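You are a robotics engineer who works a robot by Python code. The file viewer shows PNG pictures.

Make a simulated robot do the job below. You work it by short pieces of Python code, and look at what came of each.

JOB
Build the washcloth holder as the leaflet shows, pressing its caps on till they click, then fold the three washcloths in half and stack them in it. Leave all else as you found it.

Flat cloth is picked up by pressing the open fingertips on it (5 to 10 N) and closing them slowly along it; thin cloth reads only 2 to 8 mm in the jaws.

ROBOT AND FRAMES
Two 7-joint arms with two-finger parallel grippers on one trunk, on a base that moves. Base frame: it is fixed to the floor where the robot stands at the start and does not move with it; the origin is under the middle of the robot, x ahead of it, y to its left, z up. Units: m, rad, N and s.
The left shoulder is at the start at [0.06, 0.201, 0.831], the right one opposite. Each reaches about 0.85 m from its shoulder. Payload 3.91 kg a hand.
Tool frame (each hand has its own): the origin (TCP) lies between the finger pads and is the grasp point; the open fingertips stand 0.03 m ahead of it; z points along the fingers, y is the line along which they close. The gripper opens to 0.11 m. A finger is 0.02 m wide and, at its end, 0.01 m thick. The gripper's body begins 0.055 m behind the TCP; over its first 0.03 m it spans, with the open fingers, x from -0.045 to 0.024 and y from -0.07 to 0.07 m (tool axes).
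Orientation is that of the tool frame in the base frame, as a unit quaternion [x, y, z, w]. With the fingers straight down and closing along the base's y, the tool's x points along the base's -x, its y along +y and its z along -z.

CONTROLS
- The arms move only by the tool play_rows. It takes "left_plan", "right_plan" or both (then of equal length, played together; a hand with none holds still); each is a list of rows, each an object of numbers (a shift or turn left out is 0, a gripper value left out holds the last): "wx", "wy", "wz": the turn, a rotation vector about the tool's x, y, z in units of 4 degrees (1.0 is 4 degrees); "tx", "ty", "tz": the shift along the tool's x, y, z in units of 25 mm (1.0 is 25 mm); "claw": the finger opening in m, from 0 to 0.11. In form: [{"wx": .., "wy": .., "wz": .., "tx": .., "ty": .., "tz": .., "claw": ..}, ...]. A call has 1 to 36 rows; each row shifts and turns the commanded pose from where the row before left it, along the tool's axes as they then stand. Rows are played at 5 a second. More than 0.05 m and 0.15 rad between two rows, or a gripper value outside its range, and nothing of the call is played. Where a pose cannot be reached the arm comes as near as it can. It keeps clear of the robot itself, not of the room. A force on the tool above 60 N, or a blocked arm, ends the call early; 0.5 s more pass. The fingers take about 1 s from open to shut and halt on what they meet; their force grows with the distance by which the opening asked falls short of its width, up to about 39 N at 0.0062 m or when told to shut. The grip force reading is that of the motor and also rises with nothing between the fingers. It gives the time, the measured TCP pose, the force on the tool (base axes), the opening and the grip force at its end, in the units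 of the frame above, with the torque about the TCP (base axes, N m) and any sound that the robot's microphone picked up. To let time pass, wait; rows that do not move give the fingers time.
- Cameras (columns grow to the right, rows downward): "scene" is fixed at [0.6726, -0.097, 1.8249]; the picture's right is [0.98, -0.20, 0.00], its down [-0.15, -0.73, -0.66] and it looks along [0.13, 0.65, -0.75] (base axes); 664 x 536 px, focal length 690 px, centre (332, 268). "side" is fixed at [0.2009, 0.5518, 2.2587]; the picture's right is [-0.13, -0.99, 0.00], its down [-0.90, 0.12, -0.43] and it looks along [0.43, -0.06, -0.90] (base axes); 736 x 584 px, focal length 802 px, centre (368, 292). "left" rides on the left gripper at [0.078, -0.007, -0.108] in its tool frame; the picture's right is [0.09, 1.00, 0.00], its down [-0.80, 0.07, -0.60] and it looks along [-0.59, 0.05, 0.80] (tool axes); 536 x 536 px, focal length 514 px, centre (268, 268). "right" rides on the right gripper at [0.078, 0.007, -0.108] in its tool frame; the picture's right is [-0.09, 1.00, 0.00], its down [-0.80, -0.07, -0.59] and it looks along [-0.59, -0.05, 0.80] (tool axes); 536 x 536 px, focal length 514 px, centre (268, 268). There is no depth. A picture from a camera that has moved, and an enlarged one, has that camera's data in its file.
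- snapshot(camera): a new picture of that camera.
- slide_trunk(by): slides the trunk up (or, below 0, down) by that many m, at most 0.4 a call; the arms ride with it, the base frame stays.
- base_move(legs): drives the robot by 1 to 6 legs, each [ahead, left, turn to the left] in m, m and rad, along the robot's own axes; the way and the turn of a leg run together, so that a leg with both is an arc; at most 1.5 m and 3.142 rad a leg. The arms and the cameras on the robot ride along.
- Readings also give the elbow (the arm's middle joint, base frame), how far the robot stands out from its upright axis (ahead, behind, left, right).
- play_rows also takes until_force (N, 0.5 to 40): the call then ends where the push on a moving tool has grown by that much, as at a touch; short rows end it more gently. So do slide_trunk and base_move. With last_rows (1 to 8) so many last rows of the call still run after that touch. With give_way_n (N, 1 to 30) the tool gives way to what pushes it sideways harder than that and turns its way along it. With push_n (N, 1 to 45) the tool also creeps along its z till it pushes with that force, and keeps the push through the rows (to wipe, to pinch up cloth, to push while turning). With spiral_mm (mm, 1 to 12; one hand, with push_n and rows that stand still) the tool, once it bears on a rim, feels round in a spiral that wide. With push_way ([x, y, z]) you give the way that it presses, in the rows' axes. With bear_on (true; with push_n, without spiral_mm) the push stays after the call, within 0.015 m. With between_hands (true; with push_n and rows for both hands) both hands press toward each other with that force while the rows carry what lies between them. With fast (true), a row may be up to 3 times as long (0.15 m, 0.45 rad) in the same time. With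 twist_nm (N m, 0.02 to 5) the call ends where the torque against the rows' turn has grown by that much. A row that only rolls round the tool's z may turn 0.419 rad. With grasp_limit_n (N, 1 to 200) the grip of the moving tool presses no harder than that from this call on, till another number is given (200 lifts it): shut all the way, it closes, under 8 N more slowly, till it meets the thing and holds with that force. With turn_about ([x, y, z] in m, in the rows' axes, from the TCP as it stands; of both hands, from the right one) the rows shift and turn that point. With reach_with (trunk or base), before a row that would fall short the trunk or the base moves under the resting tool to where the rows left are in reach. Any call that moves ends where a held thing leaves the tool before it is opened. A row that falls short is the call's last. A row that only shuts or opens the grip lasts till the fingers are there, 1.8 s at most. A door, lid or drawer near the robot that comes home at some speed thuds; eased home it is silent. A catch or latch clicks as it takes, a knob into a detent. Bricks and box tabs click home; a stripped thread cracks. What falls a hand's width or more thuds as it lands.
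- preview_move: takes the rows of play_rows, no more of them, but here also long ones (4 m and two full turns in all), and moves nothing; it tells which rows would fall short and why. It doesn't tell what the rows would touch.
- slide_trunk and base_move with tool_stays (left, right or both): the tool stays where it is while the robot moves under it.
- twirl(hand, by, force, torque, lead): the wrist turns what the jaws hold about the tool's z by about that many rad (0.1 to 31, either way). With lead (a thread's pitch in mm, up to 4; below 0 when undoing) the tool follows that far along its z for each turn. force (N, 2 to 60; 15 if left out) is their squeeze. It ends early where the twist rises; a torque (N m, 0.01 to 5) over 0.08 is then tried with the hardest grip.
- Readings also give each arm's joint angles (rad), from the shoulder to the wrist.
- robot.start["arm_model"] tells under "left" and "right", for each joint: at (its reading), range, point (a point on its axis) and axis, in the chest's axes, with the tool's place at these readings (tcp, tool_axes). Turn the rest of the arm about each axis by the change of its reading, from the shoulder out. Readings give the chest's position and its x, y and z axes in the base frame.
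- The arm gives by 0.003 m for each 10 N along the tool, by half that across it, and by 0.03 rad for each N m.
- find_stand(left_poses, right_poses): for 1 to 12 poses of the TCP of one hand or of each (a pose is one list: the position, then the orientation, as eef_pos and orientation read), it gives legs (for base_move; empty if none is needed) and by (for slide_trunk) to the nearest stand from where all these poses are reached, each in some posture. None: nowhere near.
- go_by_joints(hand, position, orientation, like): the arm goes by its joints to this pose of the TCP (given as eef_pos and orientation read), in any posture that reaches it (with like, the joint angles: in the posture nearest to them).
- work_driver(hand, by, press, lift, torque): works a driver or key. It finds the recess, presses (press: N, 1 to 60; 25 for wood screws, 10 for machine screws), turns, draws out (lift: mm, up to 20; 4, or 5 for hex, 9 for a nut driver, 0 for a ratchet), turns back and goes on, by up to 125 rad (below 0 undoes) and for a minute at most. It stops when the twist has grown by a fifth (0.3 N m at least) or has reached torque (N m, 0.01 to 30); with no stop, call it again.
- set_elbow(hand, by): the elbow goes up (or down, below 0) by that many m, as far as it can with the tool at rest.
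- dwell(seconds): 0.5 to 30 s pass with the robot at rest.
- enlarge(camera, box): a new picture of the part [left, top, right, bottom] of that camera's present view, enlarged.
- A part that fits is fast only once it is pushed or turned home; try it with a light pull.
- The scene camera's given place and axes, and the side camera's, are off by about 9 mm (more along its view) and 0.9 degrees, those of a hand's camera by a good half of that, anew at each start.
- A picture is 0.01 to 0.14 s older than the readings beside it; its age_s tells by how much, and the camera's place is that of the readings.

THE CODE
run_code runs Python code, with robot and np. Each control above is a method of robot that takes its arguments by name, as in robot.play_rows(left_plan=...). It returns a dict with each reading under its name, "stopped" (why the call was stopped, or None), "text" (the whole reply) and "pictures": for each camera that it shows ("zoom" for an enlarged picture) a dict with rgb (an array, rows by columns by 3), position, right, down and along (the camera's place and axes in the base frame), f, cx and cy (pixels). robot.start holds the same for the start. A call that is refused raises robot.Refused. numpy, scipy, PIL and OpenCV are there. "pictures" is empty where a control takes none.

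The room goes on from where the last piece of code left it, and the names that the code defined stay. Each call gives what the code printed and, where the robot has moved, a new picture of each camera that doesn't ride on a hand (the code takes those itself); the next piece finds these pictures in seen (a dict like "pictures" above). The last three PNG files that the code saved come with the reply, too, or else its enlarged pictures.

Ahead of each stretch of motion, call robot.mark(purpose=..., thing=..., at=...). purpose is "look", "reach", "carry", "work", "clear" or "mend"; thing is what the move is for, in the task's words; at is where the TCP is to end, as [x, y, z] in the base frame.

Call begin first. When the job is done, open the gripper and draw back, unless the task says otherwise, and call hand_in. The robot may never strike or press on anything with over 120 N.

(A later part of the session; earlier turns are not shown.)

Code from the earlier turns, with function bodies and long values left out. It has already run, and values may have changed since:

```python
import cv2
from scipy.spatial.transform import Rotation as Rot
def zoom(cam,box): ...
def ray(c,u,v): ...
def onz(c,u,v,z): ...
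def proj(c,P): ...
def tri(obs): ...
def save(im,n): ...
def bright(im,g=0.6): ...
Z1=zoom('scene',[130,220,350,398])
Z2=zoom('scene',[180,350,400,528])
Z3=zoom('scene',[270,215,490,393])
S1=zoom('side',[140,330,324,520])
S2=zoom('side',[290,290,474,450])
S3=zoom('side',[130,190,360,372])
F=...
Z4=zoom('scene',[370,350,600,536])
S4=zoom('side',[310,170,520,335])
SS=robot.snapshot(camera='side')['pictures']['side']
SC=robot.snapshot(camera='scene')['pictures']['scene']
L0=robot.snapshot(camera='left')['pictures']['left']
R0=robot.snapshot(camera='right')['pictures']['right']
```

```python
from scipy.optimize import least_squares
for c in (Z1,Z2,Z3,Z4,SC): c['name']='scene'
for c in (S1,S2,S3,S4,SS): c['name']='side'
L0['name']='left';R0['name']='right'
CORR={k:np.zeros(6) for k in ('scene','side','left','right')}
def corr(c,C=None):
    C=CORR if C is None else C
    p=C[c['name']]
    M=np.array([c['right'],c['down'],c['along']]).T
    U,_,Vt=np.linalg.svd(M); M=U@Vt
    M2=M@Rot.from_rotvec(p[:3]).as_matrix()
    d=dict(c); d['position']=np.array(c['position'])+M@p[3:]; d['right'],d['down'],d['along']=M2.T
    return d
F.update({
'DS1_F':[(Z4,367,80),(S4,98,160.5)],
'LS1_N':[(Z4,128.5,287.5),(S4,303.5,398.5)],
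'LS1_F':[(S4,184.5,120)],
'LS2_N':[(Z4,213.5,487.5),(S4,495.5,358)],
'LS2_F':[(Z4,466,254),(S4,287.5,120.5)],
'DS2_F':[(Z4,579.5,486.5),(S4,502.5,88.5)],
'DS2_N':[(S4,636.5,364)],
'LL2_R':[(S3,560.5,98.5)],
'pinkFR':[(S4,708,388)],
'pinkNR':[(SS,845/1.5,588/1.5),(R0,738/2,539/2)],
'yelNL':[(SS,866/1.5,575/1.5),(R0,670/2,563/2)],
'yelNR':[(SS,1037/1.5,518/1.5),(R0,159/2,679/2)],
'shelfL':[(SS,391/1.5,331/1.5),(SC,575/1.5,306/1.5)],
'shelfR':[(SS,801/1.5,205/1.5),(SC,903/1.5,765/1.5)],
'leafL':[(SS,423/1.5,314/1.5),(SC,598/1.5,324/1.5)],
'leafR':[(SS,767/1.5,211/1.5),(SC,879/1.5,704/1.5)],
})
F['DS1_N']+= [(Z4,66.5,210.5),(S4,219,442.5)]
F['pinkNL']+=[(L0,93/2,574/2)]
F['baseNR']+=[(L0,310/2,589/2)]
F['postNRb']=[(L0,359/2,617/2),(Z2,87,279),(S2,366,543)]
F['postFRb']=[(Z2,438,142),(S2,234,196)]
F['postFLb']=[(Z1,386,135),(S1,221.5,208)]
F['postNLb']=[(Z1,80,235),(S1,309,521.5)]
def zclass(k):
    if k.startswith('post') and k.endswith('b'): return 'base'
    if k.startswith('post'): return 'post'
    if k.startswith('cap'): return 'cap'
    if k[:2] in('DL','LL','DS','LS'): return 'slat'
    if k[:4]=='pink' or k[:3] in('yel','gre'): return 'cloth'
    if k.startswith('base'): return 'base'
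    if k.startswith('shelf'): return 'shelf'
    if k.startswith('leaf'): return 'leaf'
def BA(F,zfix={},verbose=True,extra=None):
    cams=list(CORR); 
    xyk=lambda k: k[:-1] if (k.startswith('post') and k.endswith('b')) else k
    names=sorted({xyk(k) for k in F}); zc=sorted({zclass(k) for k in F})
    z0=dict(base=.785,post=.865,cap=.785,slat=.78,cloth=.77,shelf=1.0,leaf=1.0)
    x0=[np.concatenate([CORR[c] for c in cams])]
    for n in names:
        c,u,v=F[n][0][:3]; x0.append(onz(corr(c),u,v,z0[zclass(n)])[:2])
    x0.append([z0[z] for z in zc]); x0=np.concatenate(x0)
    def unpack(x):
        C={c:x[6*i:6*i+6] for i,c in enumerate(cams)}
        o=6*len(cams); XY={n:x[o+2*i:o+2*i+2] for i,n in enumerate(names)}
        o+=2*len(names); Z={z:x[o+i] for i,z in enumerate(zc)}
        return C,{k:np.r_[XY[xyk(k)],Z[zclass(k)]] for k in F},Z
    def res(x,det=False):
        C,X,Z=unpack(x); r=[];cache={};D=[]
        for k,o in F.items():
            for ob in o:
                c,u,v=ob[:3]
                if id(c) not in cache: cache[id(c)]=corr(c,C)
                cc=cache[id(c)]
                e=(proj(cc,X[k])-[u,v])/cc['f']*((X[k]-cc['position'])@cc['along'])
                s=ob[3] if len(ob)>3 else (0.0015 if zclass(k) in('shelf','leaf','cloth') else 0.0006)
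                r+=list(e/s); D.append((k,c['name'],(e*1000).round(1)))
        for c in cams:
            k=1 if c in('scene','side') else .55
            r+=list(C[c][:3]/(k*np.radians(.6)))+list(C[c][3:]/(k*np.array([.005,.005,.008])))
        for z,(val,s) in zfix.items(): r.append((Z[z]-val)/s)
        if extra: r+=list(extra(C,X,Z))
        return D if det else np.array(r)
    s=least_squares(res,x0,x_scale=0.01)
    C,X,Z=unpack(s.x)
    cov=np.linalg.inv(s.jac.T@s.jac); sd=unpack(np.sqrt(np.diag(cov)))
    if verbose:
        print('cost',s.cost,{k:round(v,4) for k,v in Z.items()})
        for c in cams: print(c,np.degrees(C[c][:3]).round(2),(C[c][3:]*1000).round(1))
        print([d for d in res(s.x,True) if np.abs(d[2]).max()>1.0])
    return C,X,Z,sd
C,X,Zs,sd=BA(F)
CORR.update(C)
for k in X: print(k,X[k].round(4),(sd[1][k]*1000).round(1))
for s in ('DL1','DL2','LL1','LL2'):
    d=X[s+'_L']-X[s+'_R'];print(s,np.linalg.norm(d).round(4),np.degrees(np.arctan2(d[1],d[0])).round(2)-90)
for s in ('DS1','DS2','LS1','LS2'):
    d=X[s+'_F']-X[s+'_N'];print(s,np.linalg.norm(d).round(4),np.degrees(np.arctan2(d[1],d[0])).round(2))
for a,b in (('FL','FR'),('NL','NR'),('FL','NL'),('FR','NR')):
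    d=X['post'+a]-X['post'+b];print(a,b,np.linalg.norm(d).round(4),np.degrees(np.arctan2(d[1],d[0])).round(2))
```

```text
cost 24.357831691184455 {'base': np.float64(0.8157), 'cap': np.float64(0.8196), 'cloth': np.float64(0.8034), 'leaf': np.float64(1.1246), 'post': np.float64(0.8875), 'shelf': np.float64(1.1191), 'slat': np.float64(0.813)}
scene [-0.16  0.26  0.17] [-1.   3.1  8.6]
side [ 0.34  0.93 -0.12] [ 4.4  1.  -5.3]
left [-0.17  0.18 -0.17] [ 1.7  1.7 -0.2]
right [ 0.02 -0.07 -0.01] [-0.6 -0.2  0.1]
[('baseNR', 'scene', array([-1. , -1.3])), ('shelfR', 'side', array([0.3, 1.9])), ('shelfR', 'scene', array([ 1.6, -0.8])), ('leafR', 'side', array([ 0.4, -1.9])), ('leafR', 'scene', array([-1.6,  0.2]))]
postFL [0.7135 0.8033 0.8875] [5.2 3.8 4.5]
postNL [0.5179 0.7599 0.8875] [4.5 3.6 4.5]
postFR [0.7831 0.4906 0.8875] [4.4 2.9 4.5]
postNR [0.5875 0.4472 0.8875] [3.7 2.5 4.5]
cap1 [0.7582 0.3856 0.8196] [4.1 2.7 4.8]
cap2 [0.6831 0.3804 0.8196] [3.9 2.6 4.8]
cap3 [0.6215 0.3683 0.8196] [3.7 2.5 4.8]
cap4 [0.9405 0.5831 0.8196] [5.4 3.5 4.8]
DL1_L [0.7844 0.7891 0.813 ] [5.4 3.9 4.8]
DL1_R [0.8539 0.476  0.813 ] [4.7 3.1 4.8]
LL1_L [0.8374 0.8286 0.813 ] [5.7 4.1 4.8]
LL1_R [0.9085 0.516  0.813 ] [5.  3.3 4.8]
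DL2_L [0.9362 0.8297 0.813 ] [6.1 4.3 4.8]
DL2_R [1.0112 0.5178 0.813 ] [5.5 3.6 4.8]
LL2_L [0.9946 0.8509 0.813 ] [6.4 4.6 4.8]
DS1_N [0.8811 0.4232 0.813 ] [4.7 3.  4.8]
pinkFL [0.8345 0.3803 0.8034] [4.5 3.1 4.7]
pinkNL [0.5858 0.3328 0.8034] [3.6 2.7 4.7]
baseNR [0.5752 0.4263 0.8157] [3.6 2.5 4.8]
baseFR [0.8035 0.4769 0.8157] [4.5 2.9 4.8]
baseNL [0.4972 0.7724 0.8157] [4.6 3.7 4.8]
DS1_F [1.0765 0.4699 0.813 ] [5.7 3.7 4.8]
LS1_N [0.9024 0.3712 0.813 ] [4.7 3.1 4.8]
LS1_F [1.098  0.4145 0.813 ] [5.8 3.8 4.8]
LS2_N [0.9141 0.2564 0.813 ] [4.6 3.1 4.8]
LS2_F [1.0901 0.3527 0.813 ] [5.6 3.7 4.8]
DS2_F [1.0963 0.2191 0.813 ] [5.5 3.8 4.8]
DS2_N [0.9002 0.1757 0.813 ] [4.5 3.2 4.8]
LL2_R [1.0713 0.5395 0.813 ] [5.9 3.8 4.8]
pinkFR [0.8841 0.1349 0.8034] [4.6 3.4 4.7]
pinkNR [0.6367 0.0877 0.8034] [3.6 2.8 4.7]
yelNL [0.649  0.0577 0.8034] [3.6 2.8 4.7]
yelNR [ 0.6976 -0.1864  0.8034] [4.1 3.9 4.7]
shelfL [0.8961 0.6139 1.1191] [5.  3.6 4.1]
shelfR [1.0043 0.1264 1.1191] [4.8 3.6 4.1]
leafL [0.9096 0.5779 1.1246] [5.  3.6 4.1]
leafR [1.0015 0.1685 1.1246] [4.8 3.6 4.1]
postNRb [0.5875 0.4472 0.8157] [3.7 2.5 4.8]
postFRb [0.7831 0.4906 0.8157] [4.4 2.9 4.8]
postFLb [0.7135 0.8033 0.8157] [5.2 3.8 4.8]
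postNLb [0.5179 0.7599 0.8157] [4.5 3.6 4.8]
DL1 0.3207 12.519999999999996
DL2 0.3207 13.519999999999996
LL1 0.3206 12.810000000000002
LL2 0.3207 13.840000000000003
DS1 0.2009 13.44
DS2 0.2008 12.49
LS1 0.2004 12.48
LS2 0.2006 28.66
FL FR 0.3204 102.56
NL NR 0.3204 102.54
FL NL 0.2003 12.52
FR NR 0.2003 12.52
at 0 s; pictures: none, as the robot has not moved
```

```python
YAW=np.radians(12.53)
eu=np.array([np.cos(YAW),np.sin(YAW),0]); ev=np.array([-np.sin(YAW),np.cos(YAW),0]); ez=np.array([0,0,1.])
def T(P): P=np.array(P); return np.array([P@eu,P@ev,P[2]])
def W(u,v,z): return u*eu+v*ev+z*ez
cS,cC,cL,cR=corr(SS),corr(SC),corr(L0),corr(R0)
for k in X: print(k,T(X[k]).round(4))
def s(n,u,v,z,c=cS,k=1.5): print(n,T(onz(c,u/k,v/k,z)).round(3),onz(c,u/k,v/k,z).round(3))
s('tableBL',188,378,.801);s('tableBR',855,177,.801);s('tableFR',1064,528,.801);s('tableFL',302,806,.801)
s('shelfBL',339,180,1.119); s('shelfBL',339,180,1.119)
s('tableFL sc',186,450,.801,cC); s('tableleft sc',570,325,.801,cC)
for n,(u,v) in dict(greyFR=(856,200),greyNR=(932,337),greyNL=(771,387),greyFL=(704,246),yelFL=(787,410),yelFR=(949,359)).items(): s(n,u,v,.8034)
print('floor')
s('blueFL',413,822,0.03);s('blue',505,124,0,cL,2);s('blue',733,96,0,cL,2);s('blue',490,0,0,cL,2);s('blue',738,0,0,cL,2)
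s('bucket',610,303,0,cL,2); s('skirt',1012,0,0,cL,2);s('skirt',965,370,0,cL,2)
s('skirt sc',0,678,0,cC);s('skirt sc',225,592,0,cC)
s('curtain',308,170,0.03,cR,2);s('curtain',248,30,0.03,cR,2);s('curtain',358,280,0.03,cR,2);s('curtain',925,680,0.03);s('curtain',955,740,0.03);s('curtain',990,790,0.03);s('curtain',1012,850,0.03)
# cupboard line
def plane(c,a,b,k=1.5):
    p,d1=ray(c,a[0]/k,a[1]/k);_,d2=ray(c,b[0]/k,b[1]/k);n=np.cross(d1,d2);return p,n/np.linalg.norm(n)
p,n=plane(cC,(655,0),(996,280))
for uv in ((133,202),(500,108),(880,0)):
    q,d=ray(cS,uv[0]/1.5,uv[1]/1.5); t=((p-q)@n)/(d@n); print('cupboard',T(q+t*d).round(3))
p,n=plane(cC,(628,0),(996,312))
for uv in ((240,181),(500,112),(890,2)):
    q,d=ray(cS,uv[0]/1.5,uv[1]/1.5); t=((p-q)@n)/(d@n); print('cupboard light',T(q+t*d).round(3))
# wall corner
for z in (0.9,1.0,1.2): s('corner',570+ (0),320,z,cC)
for uv in((570,320),(579,160),(587,0)):
  q,d=ray(cC,uv[0]/1.5,uv[1]/1.5)
  for vv in (.68,.70,.72):
    t=(vv-q@ev)/(d@ev); print(T(q+t*d).round(3),end=' ')
  print()
```

```text
postFL [0.8707 0.6294 0.8875]
postNL [0.6705 0.6295 0.8875]
postFR [0.8709 0.309  0.8875]
postNR [0.6705 0.3091 0.8875]
cap1 [0.8238 0.2119 0.8196]
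cap2 [0.7493 0.2231 0.8196]
cap3 [0.6866 0.2247 0.8196]
cap4 [1.0446 0.3652 0.8196]
DL1_L [0.9369 0.6001 0.813 ]
DL1_R [0.9368 0.2795 0.813 ]
LL1_L [0.9972 0.6272 0.813 ]
LL1_R [0.9988 0.3066 0.813 ]
DL2_L [1.0939 0.6068 0.813 ]
DL2_R [1.0995 0.2861 0.813 ]
LL2_L [1.1555 0.6148 0.813 ]
DS1_N [0.952 0.222 0.813]
pinkFL [0.8971 0.1903 0.8034]
pinkNL [0.6441 0.1978 0.8034]
baseNR [0.654  0.2913 0.8157]
baseFR [0.8878 0.2912 0.8157]
baseNL [0.6529 0.6462 0.8157]
DS1_F [1.1528 0.2252 0.813 ]
LS1_N [0.9614 0.1666 0.813 ]
LS1_F [1.1617 0.1664 0.813 ]
LS2_N [0.9479 0.052  0.813 ]
LS2_F [1.1406 0.1078 0.813 ]
DS2_F [ 1.1177 -0.024   0.813 ]
DS2_N [ 0.9169 -0.0238  0.813 ]
LL2_R [1.1628 0.2942 0.813 ]
pinkFR [ 0.8923 -0.0601  0.8034]
pinkNR [ 0.6406 -0.0525  0.8034]
yelNL [ 0.6461 -0.0845  0.8034]
yelNR [ 0.6406 -0.3333  0.8034]
shelfL [1.0079 0.4048 1.1191]
shelfR [ 1.0078 -0.0945  1.1191]
leafL [1.0133 0.3668 1.1246]
leafR [ 1.0142 -0.0528  1.1246]
postNRb [0.6705 0.3091 0.8157]
postFRb [0.8709 0.309  0.8157]
postFLb [0.8707 0.6294 0.8157]
postNLb [0.6705 0.6295 0.8157]
tableBL [1.223 0.665 0.801] [1.05  0.915 0.801]
tableBR [ 1.224 -0.358  0.801] [ 1.273 -0.084  0.801]
tableFR [ 0.617 -0.361  0.801] [ 0.68  -0.219  0.801]
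tableFL [0.617 0.667 0.801] [0.458 0.785 0.801]
shelfBL [1.225 0.403 1.119] [1.109 0.659 1.119]
shelfBL [1.225 0.403 1.119] [1.109 0.659 1.119]
tableFL sc [0.614 0.663 0.801] [0.455 0.78  0.801]
tableleft sc [1.154 0.666 0.801] [0.982 0.9   0.801]
greyFR [ 1.183 -0.339  0.803] [ 1.229 -0.074  0.803]
greyNR [ 0.933 -0.334  0.803] [ 0.983 -0.123  0.803]
greyNL [ 0.937 -0.085  0.803] [0.933 0.12  0.803]
greyFL [ 1.184 -0.091  0.803] [1.175 0.168 0.803]
yelFL [ 0.897 -0.091  0.803] [0.896 0.106 0.803]
yelFR [ 0.893 -0.339  0.803] [ 0.945 -0.137  0.803]
floor
blueFL [0.684 0.582 0.03 ] [0.541 0.716 0.03 ]
blue [0.691 0.349 0.   ] [0.598 0.491 0.   ]
blue [0.693 0.591 0.   ] [0.548 0.727 0.   ]
blue [0.571 0.351 0.   ] [0.481 0.467 0.   ]
blue [0.602 0.597 0.   ] [0.458 0.714 0.   ]
bucket [0.908 0.444 0.   ] [0.79 0.63 0.  ]
skirt [0.637 0.869 0.   ] [0.433 0.986 0.   ]
skirt [1.052 0.872 0.   ] [0.837 1.079 0.   ]
skirt sc [0.149 0.969 0.   ] [-0.065  0.978  0.   ]
skirt sc [0.584 0.978 0.   ] [0.358 1.082 0.   ]
curtain [ 0.613 -0.396  0.03 ] [ 0.684 -0.253  0.03 ]
curtain [ 0.469 -0.394  0.03 ] [ 0.543 -0.283  0.03 ]
curtain [ 0.745 -0.394  0.03 ] [ 0.812 -0.223  0.03 ]
curtain [ 0.598 -0.402  0.03 ] [ 0.671 -0.262  0.03 ]
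curtain [ 0.479 -0.401  0.03 ] [ 0.555 -0.287  0.03 ]
curtain [ 0.377 -0.417  0.03 ] [ 0.459 -0.325  0.03 ]
curtain [ 0.272 -0.403  0.03 ] [ 0.353 -0.334  0.03 ]
cupboard [0.933 0.585 1.524]
cupboard [0.877 0.312 1.584]
cupboard [0.854 0.026 1.615]
cupboard light [0.933 0.505 1.516]
cupboard light [0.896 0.306 1.557]
cupboard light [0.865 0.007 1.597]
corner [1.108 0.586 0.9  ] [0.954 0.812 0.9  ]
corner [1.056 0.496 1.   ] [0.923 0.713 1.   ]
corner [0.953 0.316 1.2  ] [0.862 0.516 1.2  ]
[1.162 0.68  0.795] [1.173 0.7   0.773] [1.185 0.72  0.75 ] 
[1.158 0.68  1.066] [1.169 0.7   1.05 ] [1.18  0.72  1.034] 
[1.153 0.68  1.271] [1.164 0.7   1.259] [1.176 0.72  1.248]
at 0 s; pictures: none, as the robot has not moved
```

```python
G1=zoom('side',[600,360,736,520]); G2=zoom('scene',[0,230,150,430]); G3=zoom('side',[270,460,470,584])
save(bright(G1['rgb'],.5),'a.png');save(bright(G2['rgb'],.5),'b.png');save(bright(G3['rgb'],.5),'c.png')
for g,n in ((G1,'side'),(G2,'scene'),(G3,'side')): g['name']=n; print(g['f'],g['cx'],g['cy'])
p,n=plane(cC,(570,320),(587,0))
for uv in ((0,130),(90,265),(180,400)):
    q,d=ray(cS,uv[0]/1.5,uv[1]/1.5); t=((p-q)@n)/(d@n); print('corner',T(q+t*d).round(3))
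s('cable',790,290,0,cL,2);s('cable',850,170,0,cL,2);s('cable',950,0,0,cL,2);s('cable sc',0,712,0,cC);s('cable sc',248,657,0,cC);s('cable side',325,815,0)
```

```text
2928.3 -607.2 -248.2
1849.8 889.8 101.8
2952.3 360.6 -490.6
corner [1.16  0.697 1.396]
corner [1.159 0.688 1.177]
corner [1.158 0.675 0.86 ]
cable [0.918 0.655 0.   ] [0.754 0.839 0.   ]
cable [0.786 0.717 0.   ] [0.612 0.871 0.   ]
cable [0.629 0.807 0.   ] [0.439 0.925 0.   ]
cable sc [0.141 0.898 0.   ] [-0.058  0.908  0.   ]
cable sc [0.588 0.82  0.   ] [0.396 0.928 0.   ]
cable side [0.755 0.729 0.   ] [0.579 0.875 0.   ]
at 0 s; pictures: a.png, b.png, c.png
```

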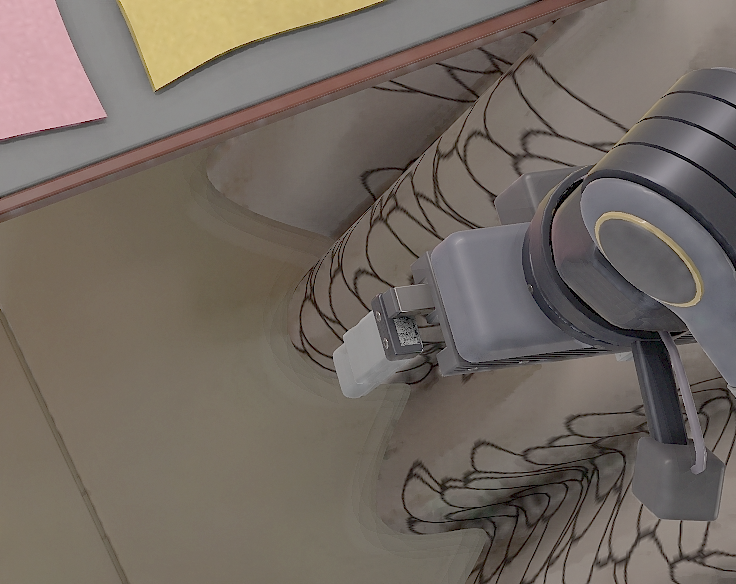

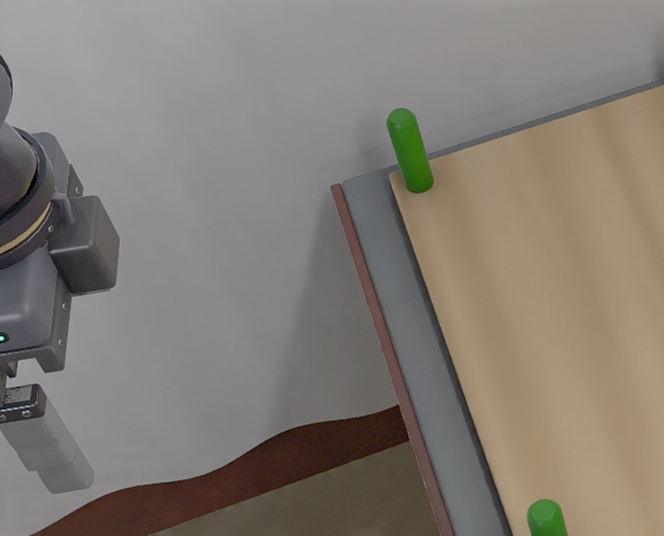

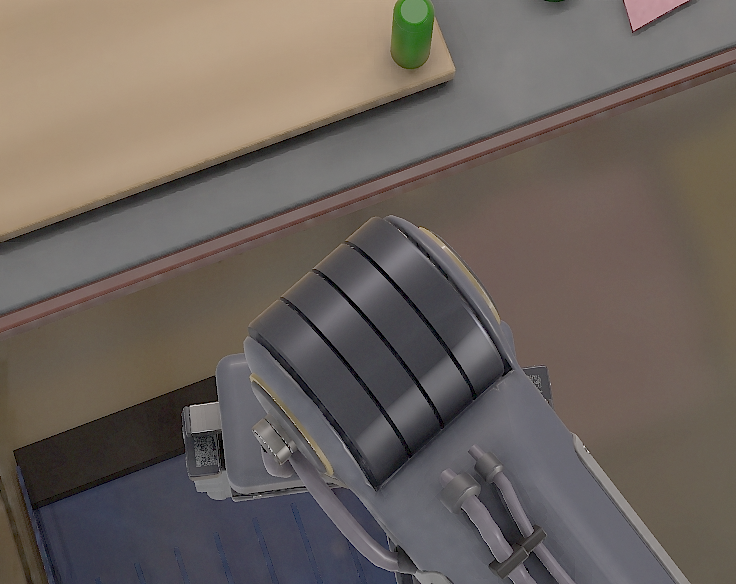

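```python
AM=robot.start['arm_model']
def fk(hand,q):
    m=AM[hand]; R=np.eye(3); t=np.zeros(3); pts=[]
    for i in range(7):
        p=np.array(m['point'][i]); a=np.array(m['axis'][i]); a=a/np.linalg.norm(a)
        pts.append(R@p+t)
        Ri=Rot.from_rotvec(a*(q[i]-m['at'][i])).as_matrix()
        t=t+R@(p-Ri@p); R=R@Ri
    return R@np.array(m['tcp'])+t, R@np.array(m['tool_axes']).T, np.array(pts)
RT=np.array([eu,ev,ez]).T
def ori(yaw=0,pitch=0,roll=0):
    """tool down; yaw(deg) about z from table axes (0: camera toward the robot, closing along v);
    pitch: fingers lean toward +u ; roll: fingers lean toward +v"""
    R0=np.array([[-1,0,0],[0,1,0],[0,0,-1.]]).T
    return RT@Rot.from_euler('x',roll,degrees=True).as_matrix()@Rot.from_euler('y',-pitch,degrees=True).as_matrix()@Rot.from_euler('z',yaw,degrees=True).as_matrix()@R0
def pose7(p,R): return list(map(float,p))+list(map(float,Rot.from_matrix(R).as_quat()))
print(ori(90).round(2), ori(0,20).round(2), ori(0,0,20).round(2))
ps=[pose7(W(.937,.44,.832),ori(90)),pose7(W(1.097,.446,.832),ori(90)),pose7(W(1.159,.4545,.832),ori(90,5)),pose7(W(.67,.469,.86),ori(90)),pose7(W(.77,.629,.86),ori(0,20))]
for sub in (ps,ps[:1],ps[1:2],ps[2:3]):
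    r=robot.find_stand(left_poses=sub); print(r['text'])
print(np.linalg.norm(np.diff(np.array(AM['left']['point'])[[1,3,5]],axis=0),axis=1))
```

```text
[[ 0.22 -0.98  0.  ]
 [-0.98 -0.22  0.  ]
 [ 0.    0.   -1.  ]] [[-0.92 -0.22  0.33]
 [-0.2   0.98  0.07]
 [-0.34  0.   -0.94]] [[-0.98 -0.2  -0.07]
 [-0.22  0.92  0.33]
 [ 0.    0.34 -0.94]]
legs: [[0.6, 0.15, 0.0]]
by: 0.3
legs: [[0.45, 0.075, 0.0]]
by: 0.0
legs: [[0.525, 0.15, 0.0]]
by: 0.3
legs: [[0.6, 0.15, 0.0]]
by: 0.3
[0.33796007 0.31204009]
at 0 s; pictures: scene, side
```

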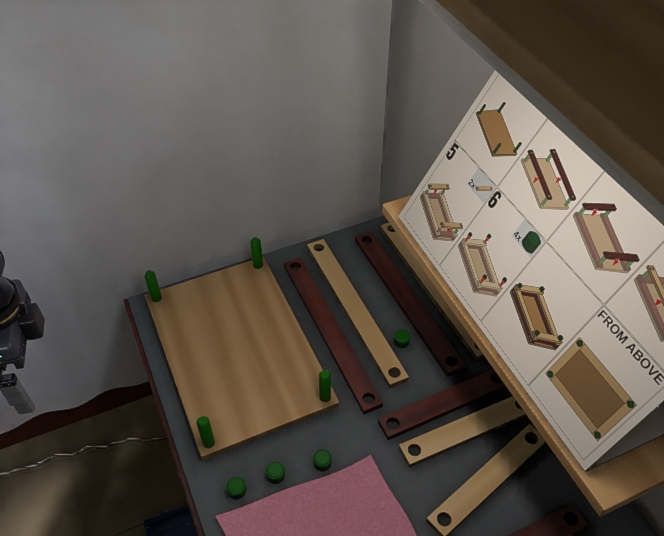

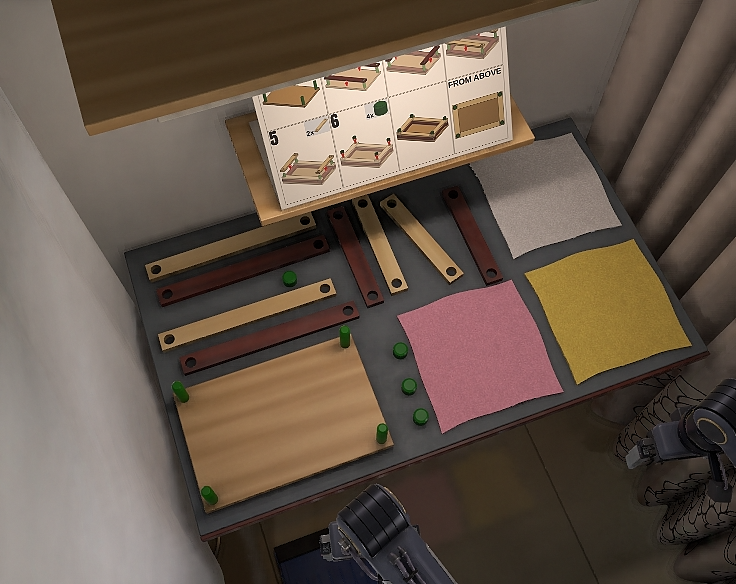

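```python
STATE={'r':robot.start}
def meas(hand,r=None):
    r=r or STATE['r']; return np.array(r[hand+'_eef_pos']),Rot.from_quat(r[hand+'_orientation']).as_matrix()
def rows_from(p,R,poses,claws=None):
    rows=[]
    for i,(p2,R2) in enumerate(poses):
        t=R.T@(p2-p)/0.025; w=Rot.from_matrix(R.T@R2).as_rotvec()/np.radians(4)
        row=dict(tx=t[0],ty=t[1],tz=t[2],wx=w[0],wy=w[1],wz=w[2]); row={k:float(v) for k,v in row.items()}
        if claws is not None and claws[i] is not None: row['claw']=float(claws[i])
        rows.append(row); p,R=p2,R2
    return rows
p,R=meas('left')
sh=np.array([.06,.2,.831])
poses=[(sh+np.array([np.cos(.4)*d,np.sin(.4)*d,-0.10]),R) for d in np.arange(.45,.70,.01)]
r=robot.preview_move(left_plan=rows_from(p,R,poses)); print(r['text']); print(r.keys())
```

```text
left hand would fall short: row 21, 22, 23, 24, 25 (row 21: joint 4 at its end (1 is at the shoulder); short by 0.007 m and 0.0 rad; no clear posture reaches the last pose from here; it does with the base 0.1 m ahead and 0.0 to the left and the trunk moved by 0.15; it does with the tool turned by [0.367, -0.367, 0.0] rad about the base axes; with reach_with the robot looks for a place from which the rows are in reach)
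dict_keys(['stopped', 'text', 'left hand would fall short', 'pictures'])
at 0 s; pictures: scene, side
```

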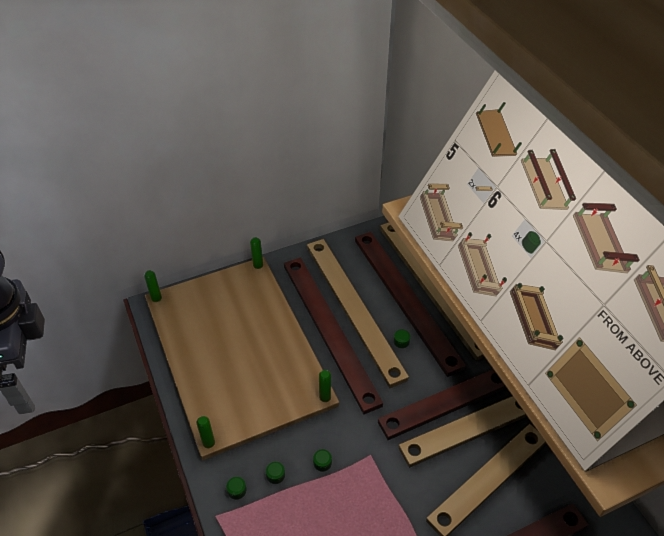

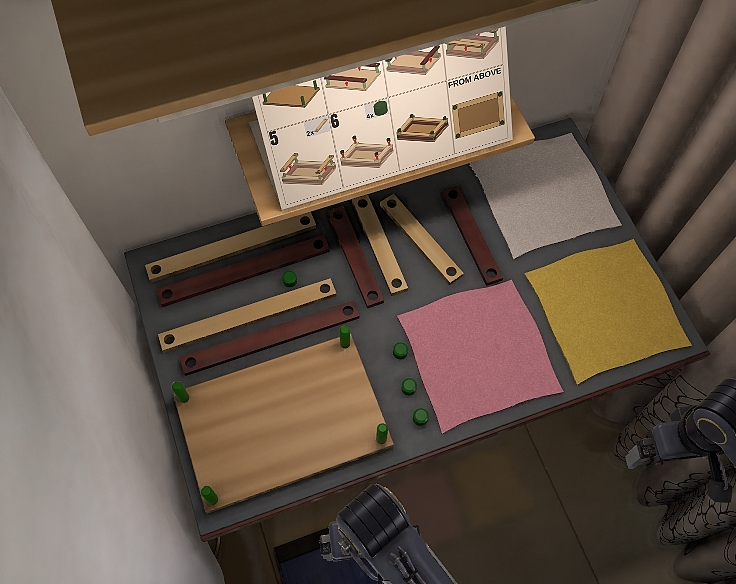

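```python
def brief(r,hands=('left','right')):
    STATE['r']=r
    print('t',r['t'],'stopped',r['stopped'])
    for h in hands:
        p,R=meas(h,r)
        print(h,'uvz',T(p).round(4),'zaxis',(RT.T@R[:,2]).round(3),'xaxis',(RT.T@R[:,0]).round(3),'F',(RT.T@np.array(r[h+'_force'])).round(1),'M',(RT.T@np.array(r[h+'_wrist_torque'])).round(2),'open',r[h+'_opening'],'gf',r[h+'_grasp_force'],'elbow',T(r[h+'_elbow']).round(3),'q',r[h+'_joint angles'])
    known=('left_','right_','t:','trunk travel','robot x','stands out','chest')
    ex=[l for l in r['text'].split('\n') if not l.startswith(known)]
    if ex: print(ex)
robot.mark(purpose='reach',thing='first dark long slat',at=list(map(float,W(.937,.44,.832))))
r=robot.slide_trunk(by=0.20,tool_stays='both'); brief(r)
r=robot.base_move(legs=[[0.284,0.104,0.0]]); brief(r); print(r['text'])
```

```text
t 3.7 stopped None
left uvz [0.4729 0.4054 1.0333] zaxis [-0.002 -0.002 -1.   ] xaxis [-0.976  0.217  0.002] F [-0.1 -0.2 -0.5] M [-0.   -0.01  0.03] open 0.11 gf 0.1 elbow [0.188 0.309 1.327] q [0.456, 0.192, -0.155, 1.489, -0.269, 1.271, -0.552]
right uvz [ 0.4383 -0.0798  1.051 ] zaxis [-0.002 -0.002 -1.   ] xaxis [-0.976  0.217  0.002] F [-0.1  0.7  0.4] M [-0.01  0.05  0.  ] open 0.1098 gf 0.0 elbow [ 0.164 -0.206  1.338] q [-0.764, 0.627, -0.201, 1.408, -0.178, 1.319, 0.651]
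t 5.8 stopped None
left uvz [0.7695 0.4466 1.0359] zaxis [-0.    -0.002 -1.   ] xaxis [-0.976  0.217  0.   ] F [ 0.9  0.2 -0.1] M [ 0.01 -0.01 -0.03] open 0.11 gf 0.0 elbow [0.484 0.348 1.332] q [0.456, 0.185, -0.155, 1.492, -0.269, 1.272, -0.552]
right uvz [ 0.7351 -0.039   1.052 ] zaxis [-0.    -0.002 -1.   ] xaxis [-0.976  0.217  0.   ] F [0.5 0.8 0.4] M [-0.01 -0.03  0.03] open 0.1098 gf 0.1 elbow [ 0.462 -0.166  1.334] q [-0.766, 0.623, -0.201, 1.412, -0.178, 1.319, 0.653]
t: 5.8
left_eef_pos: [0.6543, 0.6029, 1.0359]
left_orientation: [0.0, 1.0, -0.001, 0.0]
left_force: [0.8, 0.4, -0.1]
left_wrist_torque: [0.01, -0.01, -0.03]
left_opening: 0.11
left_grasp_force: 0.0
left_joint angles: [0.456, 0.185, -0.155, 1.492, -0.269, 1.272, -0.552]
left_elbow: [0.3968, 0.4451, 1.3316]
right_eef_pos: [0.7261, 0.1214, 1.052]
right_orientation: [0.0, 1.0, -0.001, 0.0]
right_force: [0.3, 0.9, 0.4]
right_wrist_torque: [0.0, -0.03, 0.03]
right_opening: 0.1098
right_grasp_force: 0.1
right_joint angles: [-0.766, 0.623, -0.201, 1.412, -0.178, 1.319, 0.653]
right_elbow: [0.4869, -0.0615, 1.3342]
trunk travel left (down, up): [-0.474, 0.116]
robot x, y, heading: [0.2835, 0.1018, 0.003]
stands out: [0.496, 0.287, 0.568, 0.298]
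chest position: [0.2835, 0.1051, 1.0298]
chest axes: [[1.0, 0.0, -0.0009], [0.0, 1.0, -0.0009], [0.0009, 0.0009, 1.0]]
at 6 s; pictures: scene, side
```

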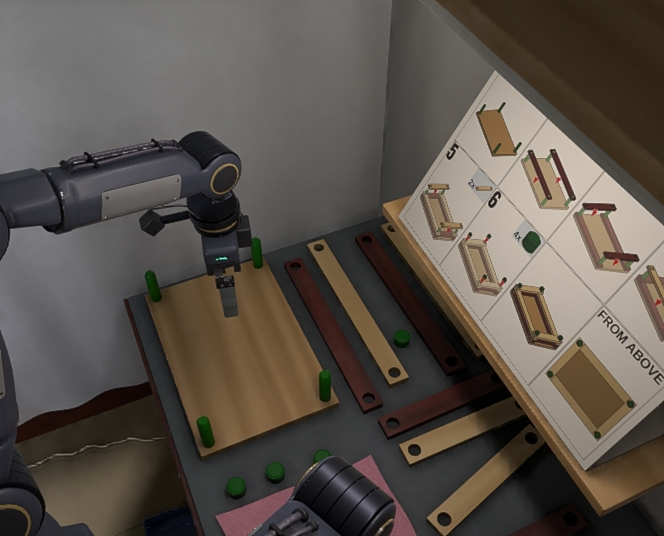

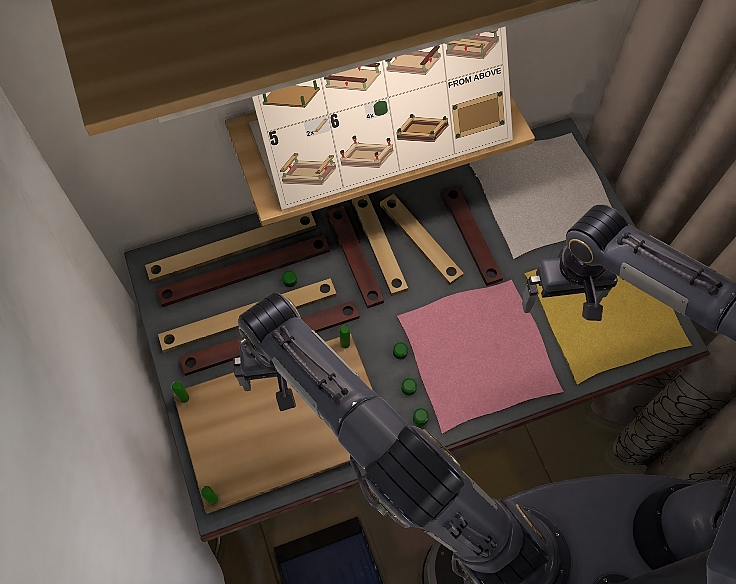

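```python
def snap(cam):
    c=robot.snapshot(camera=cam)['pictures'][cam]; c['name']=cam; return c
def zoom(cam,box):
    c=robot.enlarge(camera=cam,box=[int(round(b)) for b in box])['pictures']['zoom']; c['name']=cam; return c
def up2(c,g=.7,k=2): return bright(cv2.resize(c['rgb'],None,fx=k,fy=k,interpolation=cv2.INTER_CUBIC),g)
L1=snap('left');R1=snap('right')
save(up2(L1),'a.png');save(up2(R1),'b.png')
G=zoom('side',[400,420,736,584]); save(bright(G['rgb'],.5),'c.png'); print(G['f'],G['cx'],G['cy'])
```

```text
1757.3 -70.1 -55.6
at 6 s; pictures: a.png, b.png, c.png
```

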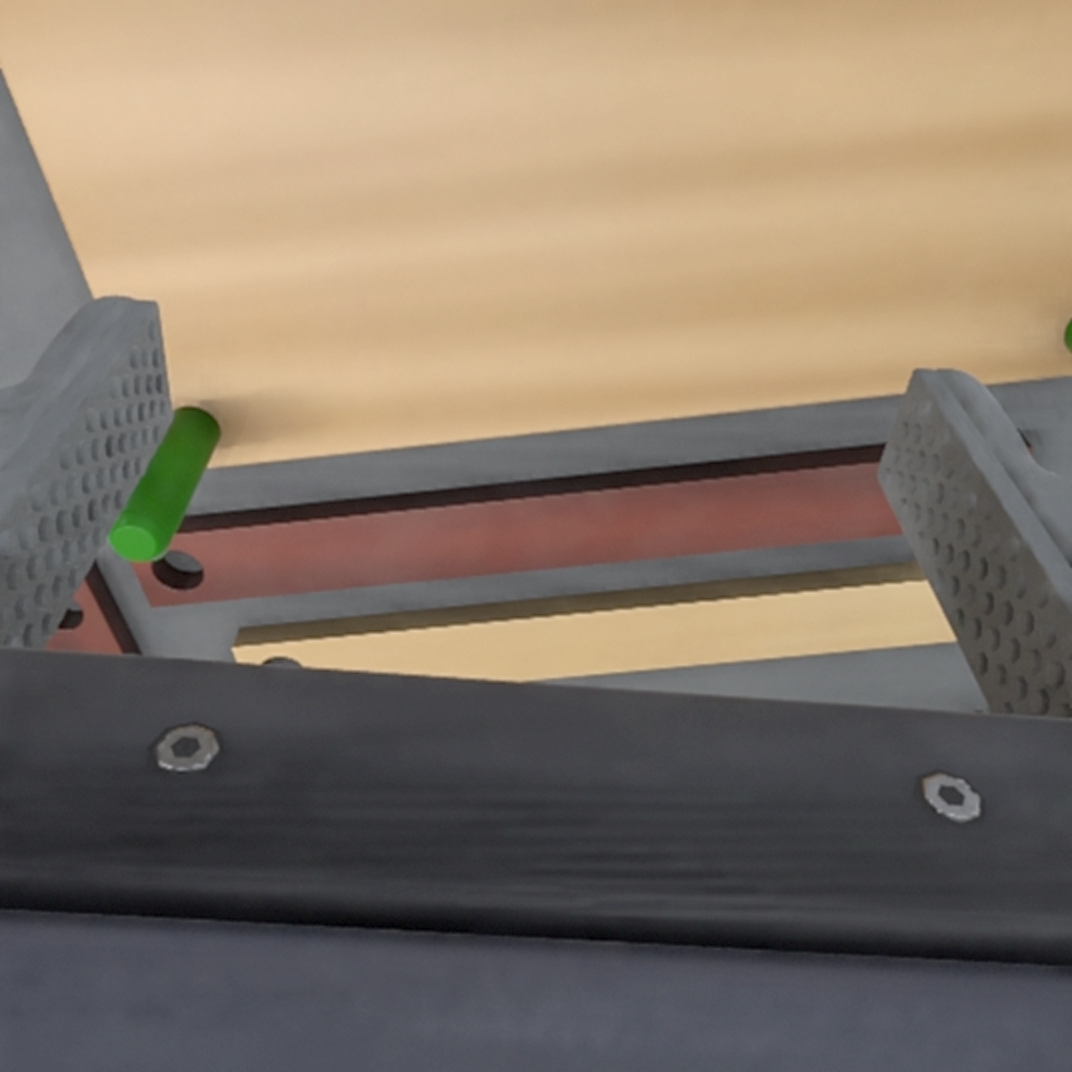

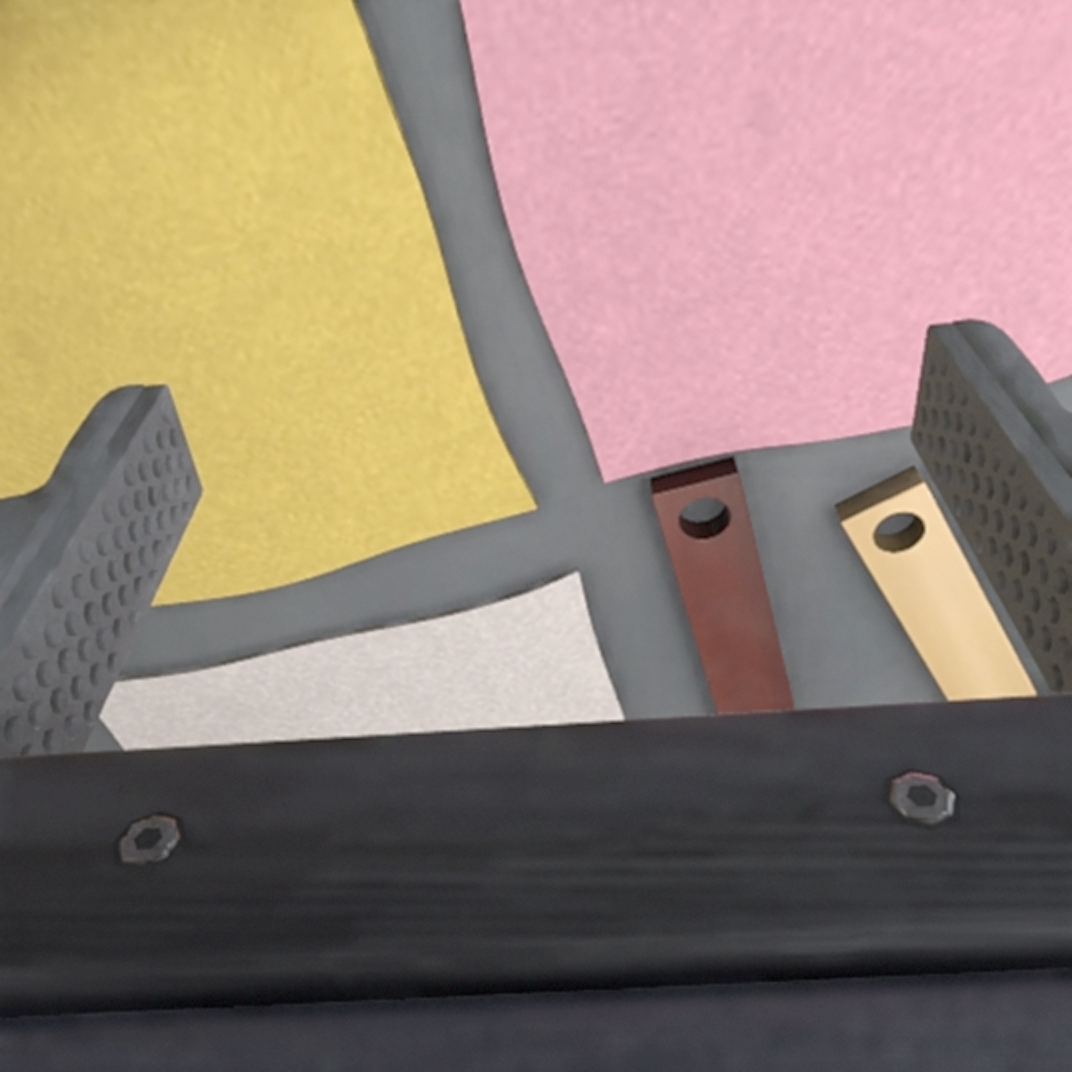

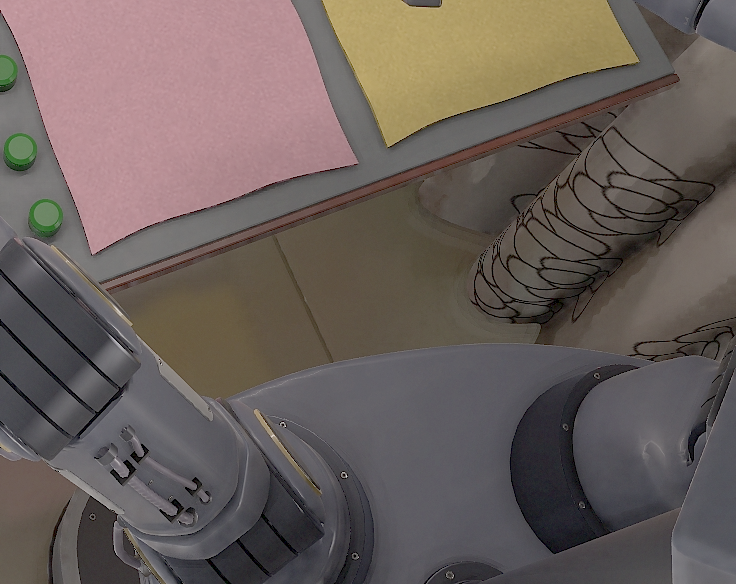

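```python
F['postFR']+=[(L1,134.5/2,543/2)]
F['DL1_R']+=[(L1,178.5/2,570/2)]
F['DS2_N']+=[(R1,705/2,517/2)]
F['LS2_N']+=[(R1,899.5/2,532/2)]
F['pinkFR']+=[(R1,605/2,483/2)]
F['yelFL']=[(SS,787/1.5,410/1.5),(R1,538/2,511/2)]
F['greyNL']=[(SS,771/1.5,387/1.5),(R1,579/2,573/2)]
# known spacing
def extra(C,X,Z):
    return [(np.linalg.norm(X['postFL']-X['postFR'])-.32)/.0003,(np.linalg.norm(X['postFL']-X['postNL'])-.2)/.0003]
C,X,Zs,sd=BA(F,extra=extra); CORR.update(C)
for k in ('postFL','postFR','postNL','postNR','DL1_L','DL1_R','DS2_N','LS2_N'): print(k,T(X[k]).round(4),(sd[1][k]*1000).round(1))
cG=corr(G)
for z in (.83,.87):
  for uv in ((230,398),(300,370),(400,347),(480,343),(560,348),(620,358),(50,560),(75,490)):
    P=onz(cG,*uv,z); print(z,uv,(P-[.2835,.104,0]).round(3))
print(onz(cG,50,560,.3)-[.2835,.104,0],onz(cG,75,490,.3)-[.2835,.104,0])
# fingertips in tool frame
for h,c,pts in (('left',L1,[(158,301),(172,415),(918,368),(879,468)]),('right',R1,[(166,385),(202,488),(930,324),(912,437)])):
    p,R=meas(h)
    for cc in (c,corr(c)):
      for uv in pts:
        o,d=ray(cc,uv[0]/2,uv[1]/2); o=R.T@(o-p); d=R.T@d; print(h,(o+d*(0.03-o[2])/d[2]).round(4),end=' ')
      print()
```

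```text
cost 27.033060664060194 {'base': np.float64(0.8152), 'cap': np.float64(0.8194), 'cloth': np.float64(0.8033), 'leaf': np.float64(1.1243), 'post': np.float64(0.8871), 'shelf': np.float64(1.1187), 'slat': np.float64(0.8129)}
scene [-0.17  0.21  0.07] [-0.5  2.7  9.8]
side [ 0.35  0.9  -0.23] [ 4.3  1.7 -4.4]
left [-0.18  0.24 -0.05] [ 1.9  1.3 -1. ]
right [-0.02 -0.03 -0.04] [-0.9  0.4  0.4]
[('pinkNL', 'left', array([-0.1,  1.2])), ('baseNR', 'scene', array([-1.1, -1.2])), ('shelfR', 'side', array([0.3, 2. ])), ('shelfR', 'scene', array([ 1.6, -0.8])), ('leafR', 'side', array([ 0.3, -1.9])), ('leafR', 'scene', array([-1.6,  0.2]))]
postFL [0.8701 0.6299 0.8871] [3.  2.3 2.9]
postFR [0.871  0.3098 0.8871] [2.6 2.3 2.9]
postNL [0.67   0.6296 0.8871] [2.9 2.4 2.9]
postNR [0.6706 0.3094 0.8871] [2.6 2.3 2.9]
DL1_L [0.9363 0.6007 0.8129] [3.  2.5 3. ]
DL1_R [0.937  0.2802 0.8129] [2.6 2.4 3. ]
DS2_N [ 0.9172 -0.0228  0.8129] [2.6 2.4 3. ]
LS2_N [0.9485 0.0529 0.8129] [2.5 2.5 3. ]
0.83 (230, 398) [0.164 0.143 0.83 ]
0.83 (300, 370) [0.179 0.082 0.83 ]
0.83 (400, 347) [ 0.187 -0.004  0.83 ]
0.83 (480, 343) [ 0.182 -0.07   0.83 ]
0.83 (560, 348) [ 0.169 -0.134  0.83 ]
0.83 (620, 358) [ 0.155 -0.181  0.83 ]
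0.83 (50, 560) [0.061 0.307 0.83 ]
0.83 (75, 490) [0.11  0.279 0.83 ]
0.87 (230, 398) [0.157 0.151 0.87 ]
0.87 (300, 370) [0.172 0.092 0.87 ]
0.87 (400, 347) [0.179 0.009 0.87 ]
0.87 (480, 343) [ 0.174 -0.056  0.87 ]
0.87 (560, 348) [ 0.162 -0.118  0.87 ]
0.87 (620, 358) [ 0.148 -0.163  0.87 ]
0.87 (50, 560) [0.057 0.311 0.87 ]
0.87 (75, 490) [0.105 0.284 0.87 ]
[0.11544569 0.25684087 0.3       ] [0.18280543 0.21840494 0.3       ]
left [ 0.0117 -0.0545  0.03  ] left [-0.0069 -0.0547  0.03  ] left [0.0108 0.0562 0.03  ] left [-0.0069  0.0554  0.03  ] 
left [ 0.0101 -0.0525  0.03  ] left [-0.0087 -0.0527  0.03  ] left [0.0094 0.0596 0.03  ] left [-0.0086  0.059   0.03  ] 
right [ 0.01   -0.0525  0.03  ] right [-0.0086 -0.0523  0.03  ] right [0.0098 0.0597 0.03  ] right [-0.0091  0.0595  0.03  ] 
right [ 0.0095 -0.0535  0.03  ] right [-0.0091 -0.0533  0.03  ] right [0.0094 0.0585 0.03  ] right [-0.0095  0.0584  0.03  ]
at 6 s; pictures: none, as the robot has not moved
```

```python
TIPS={h:(c,meas(h),pts) for h,c,pts in (('left',L1,[(158,301),(172,415),(918,368),(879,468)]),('right',R1,[(166,385),(202,488),(930,324),(912,437)]))}
def tipres(C):
    out=[];hw=[]
    for h,(c,(p,R),pts) in TIPS.items():
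        # nominal camera in tool frame, free of reading noise
        cc=corr(c,C); Q=[]
        for uv in pts:
            o,d=ray(cc,uv[0]/2,uv[1]/2); o=R.T@(o-p); d=R.T@d; Q.append(o+d*(0.03-o[2])/d[2])
        Q=np.array(Q)
        out+=[Q[:,0].mean()/.0005,Q[:,1].mean()/.0004,(Q[:2,0].mean()-Q[2:,0].mean())/.0004]
        hw.append((Q[2:,1].mean()-Q[:2,1].mean())/2)
    out+=[(hw[0]-hw[1])/.0002,(hw[0]-.0553)/.0005]
    return out
def extra(C,X,Z):
    return [(np.linalg.norm(X['postFL']-X['postFR'])-.32)/.0003,(np.linalg.norm(X['postFL']-X['postNL'])-.2)/.0003]+tipres(C)
C,X,Zs,sd=BA(F,extra=extra); CORR.update(C); print(np.round(tipres(C),1))
for k in ('postFL','postFR','postNL','postNR','DL1_L','DL1_R','DS2_N','LS2_N'): print(k,T(X[k]).round(4),(sd[1][k]*1000).round(1))
D=zoom('side',[260,490,460,584]); H=zoom('side',[235,185,315,245]); H2=zoom('scene',[560,440,664,530])
save(bright(D['rgb'],.45),'a.png'); save(H['rgb'],'b.png'); save(H2['rgb'],'c.png')
```

```text
cost 28.75151382682701 {'base': np.float64(0.8145), 'cap': np.float64(0.8187), 'cloth': np.float64(0.8028), 'leaf': np.float64(1.1236), 'post': np.float64(0.8864), 'shelf': np.float64(1.118), 'slat': np.float64(0.8121)}
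scene [-0.2   0.21  0.07] [0.7 4.5 8.2]
side [ 0.37  0.94 -0.24] [ 6.1  1.5 -3.4]
left [-0.13  0.23 -0.15] [-1.3  1.4  0.6]
right [-0.11 -0.12 -0.12] [-3.   0.2  1.9]
[('pinkNL', 'left', array([-0.3,  1.2])), ('baseNR', 'scene', array([-1. , -1.2])), ('shelfR', 'side', array([0.2, 1.9])), ('shelfR', 'scene', array([ 1.6, -0.8])), ('leafR', 'side', array([ 0.3, -1.9])), ('leafR', 'scene', array([-1.6,  0.2]))]
[ 0.1  0.2  0.2 -0.1  0.1  0.3 -0.1  0.3]
postFL [0.8701 0.6269 0.8864] [1.9 1.1 1.9]
postFR [0.871  0.3068 0.8864] [1.5 1.  1.9]
postNL [0.67   0.6266 0.8864] [1.8 1.3 1.9]
postNR [0.6706 0.3064 0.8864] [1.5 1.1 1.9]
DL1_L [0.9363 0.5977 0.8121] [1.9 1.3 2. ]
DL1_R [0.9371 0.2772 0.8121] [1.6 1.1 2. ]
DS2_N [ 0.9173 -0.0259  0.8121] [1.6 1.1 2. ]
LS2_N [0.9486 0.0498 0.8121] [1.5 1.1 2. ]
at 6 s; pictures: a.png, b.png, c.png
```

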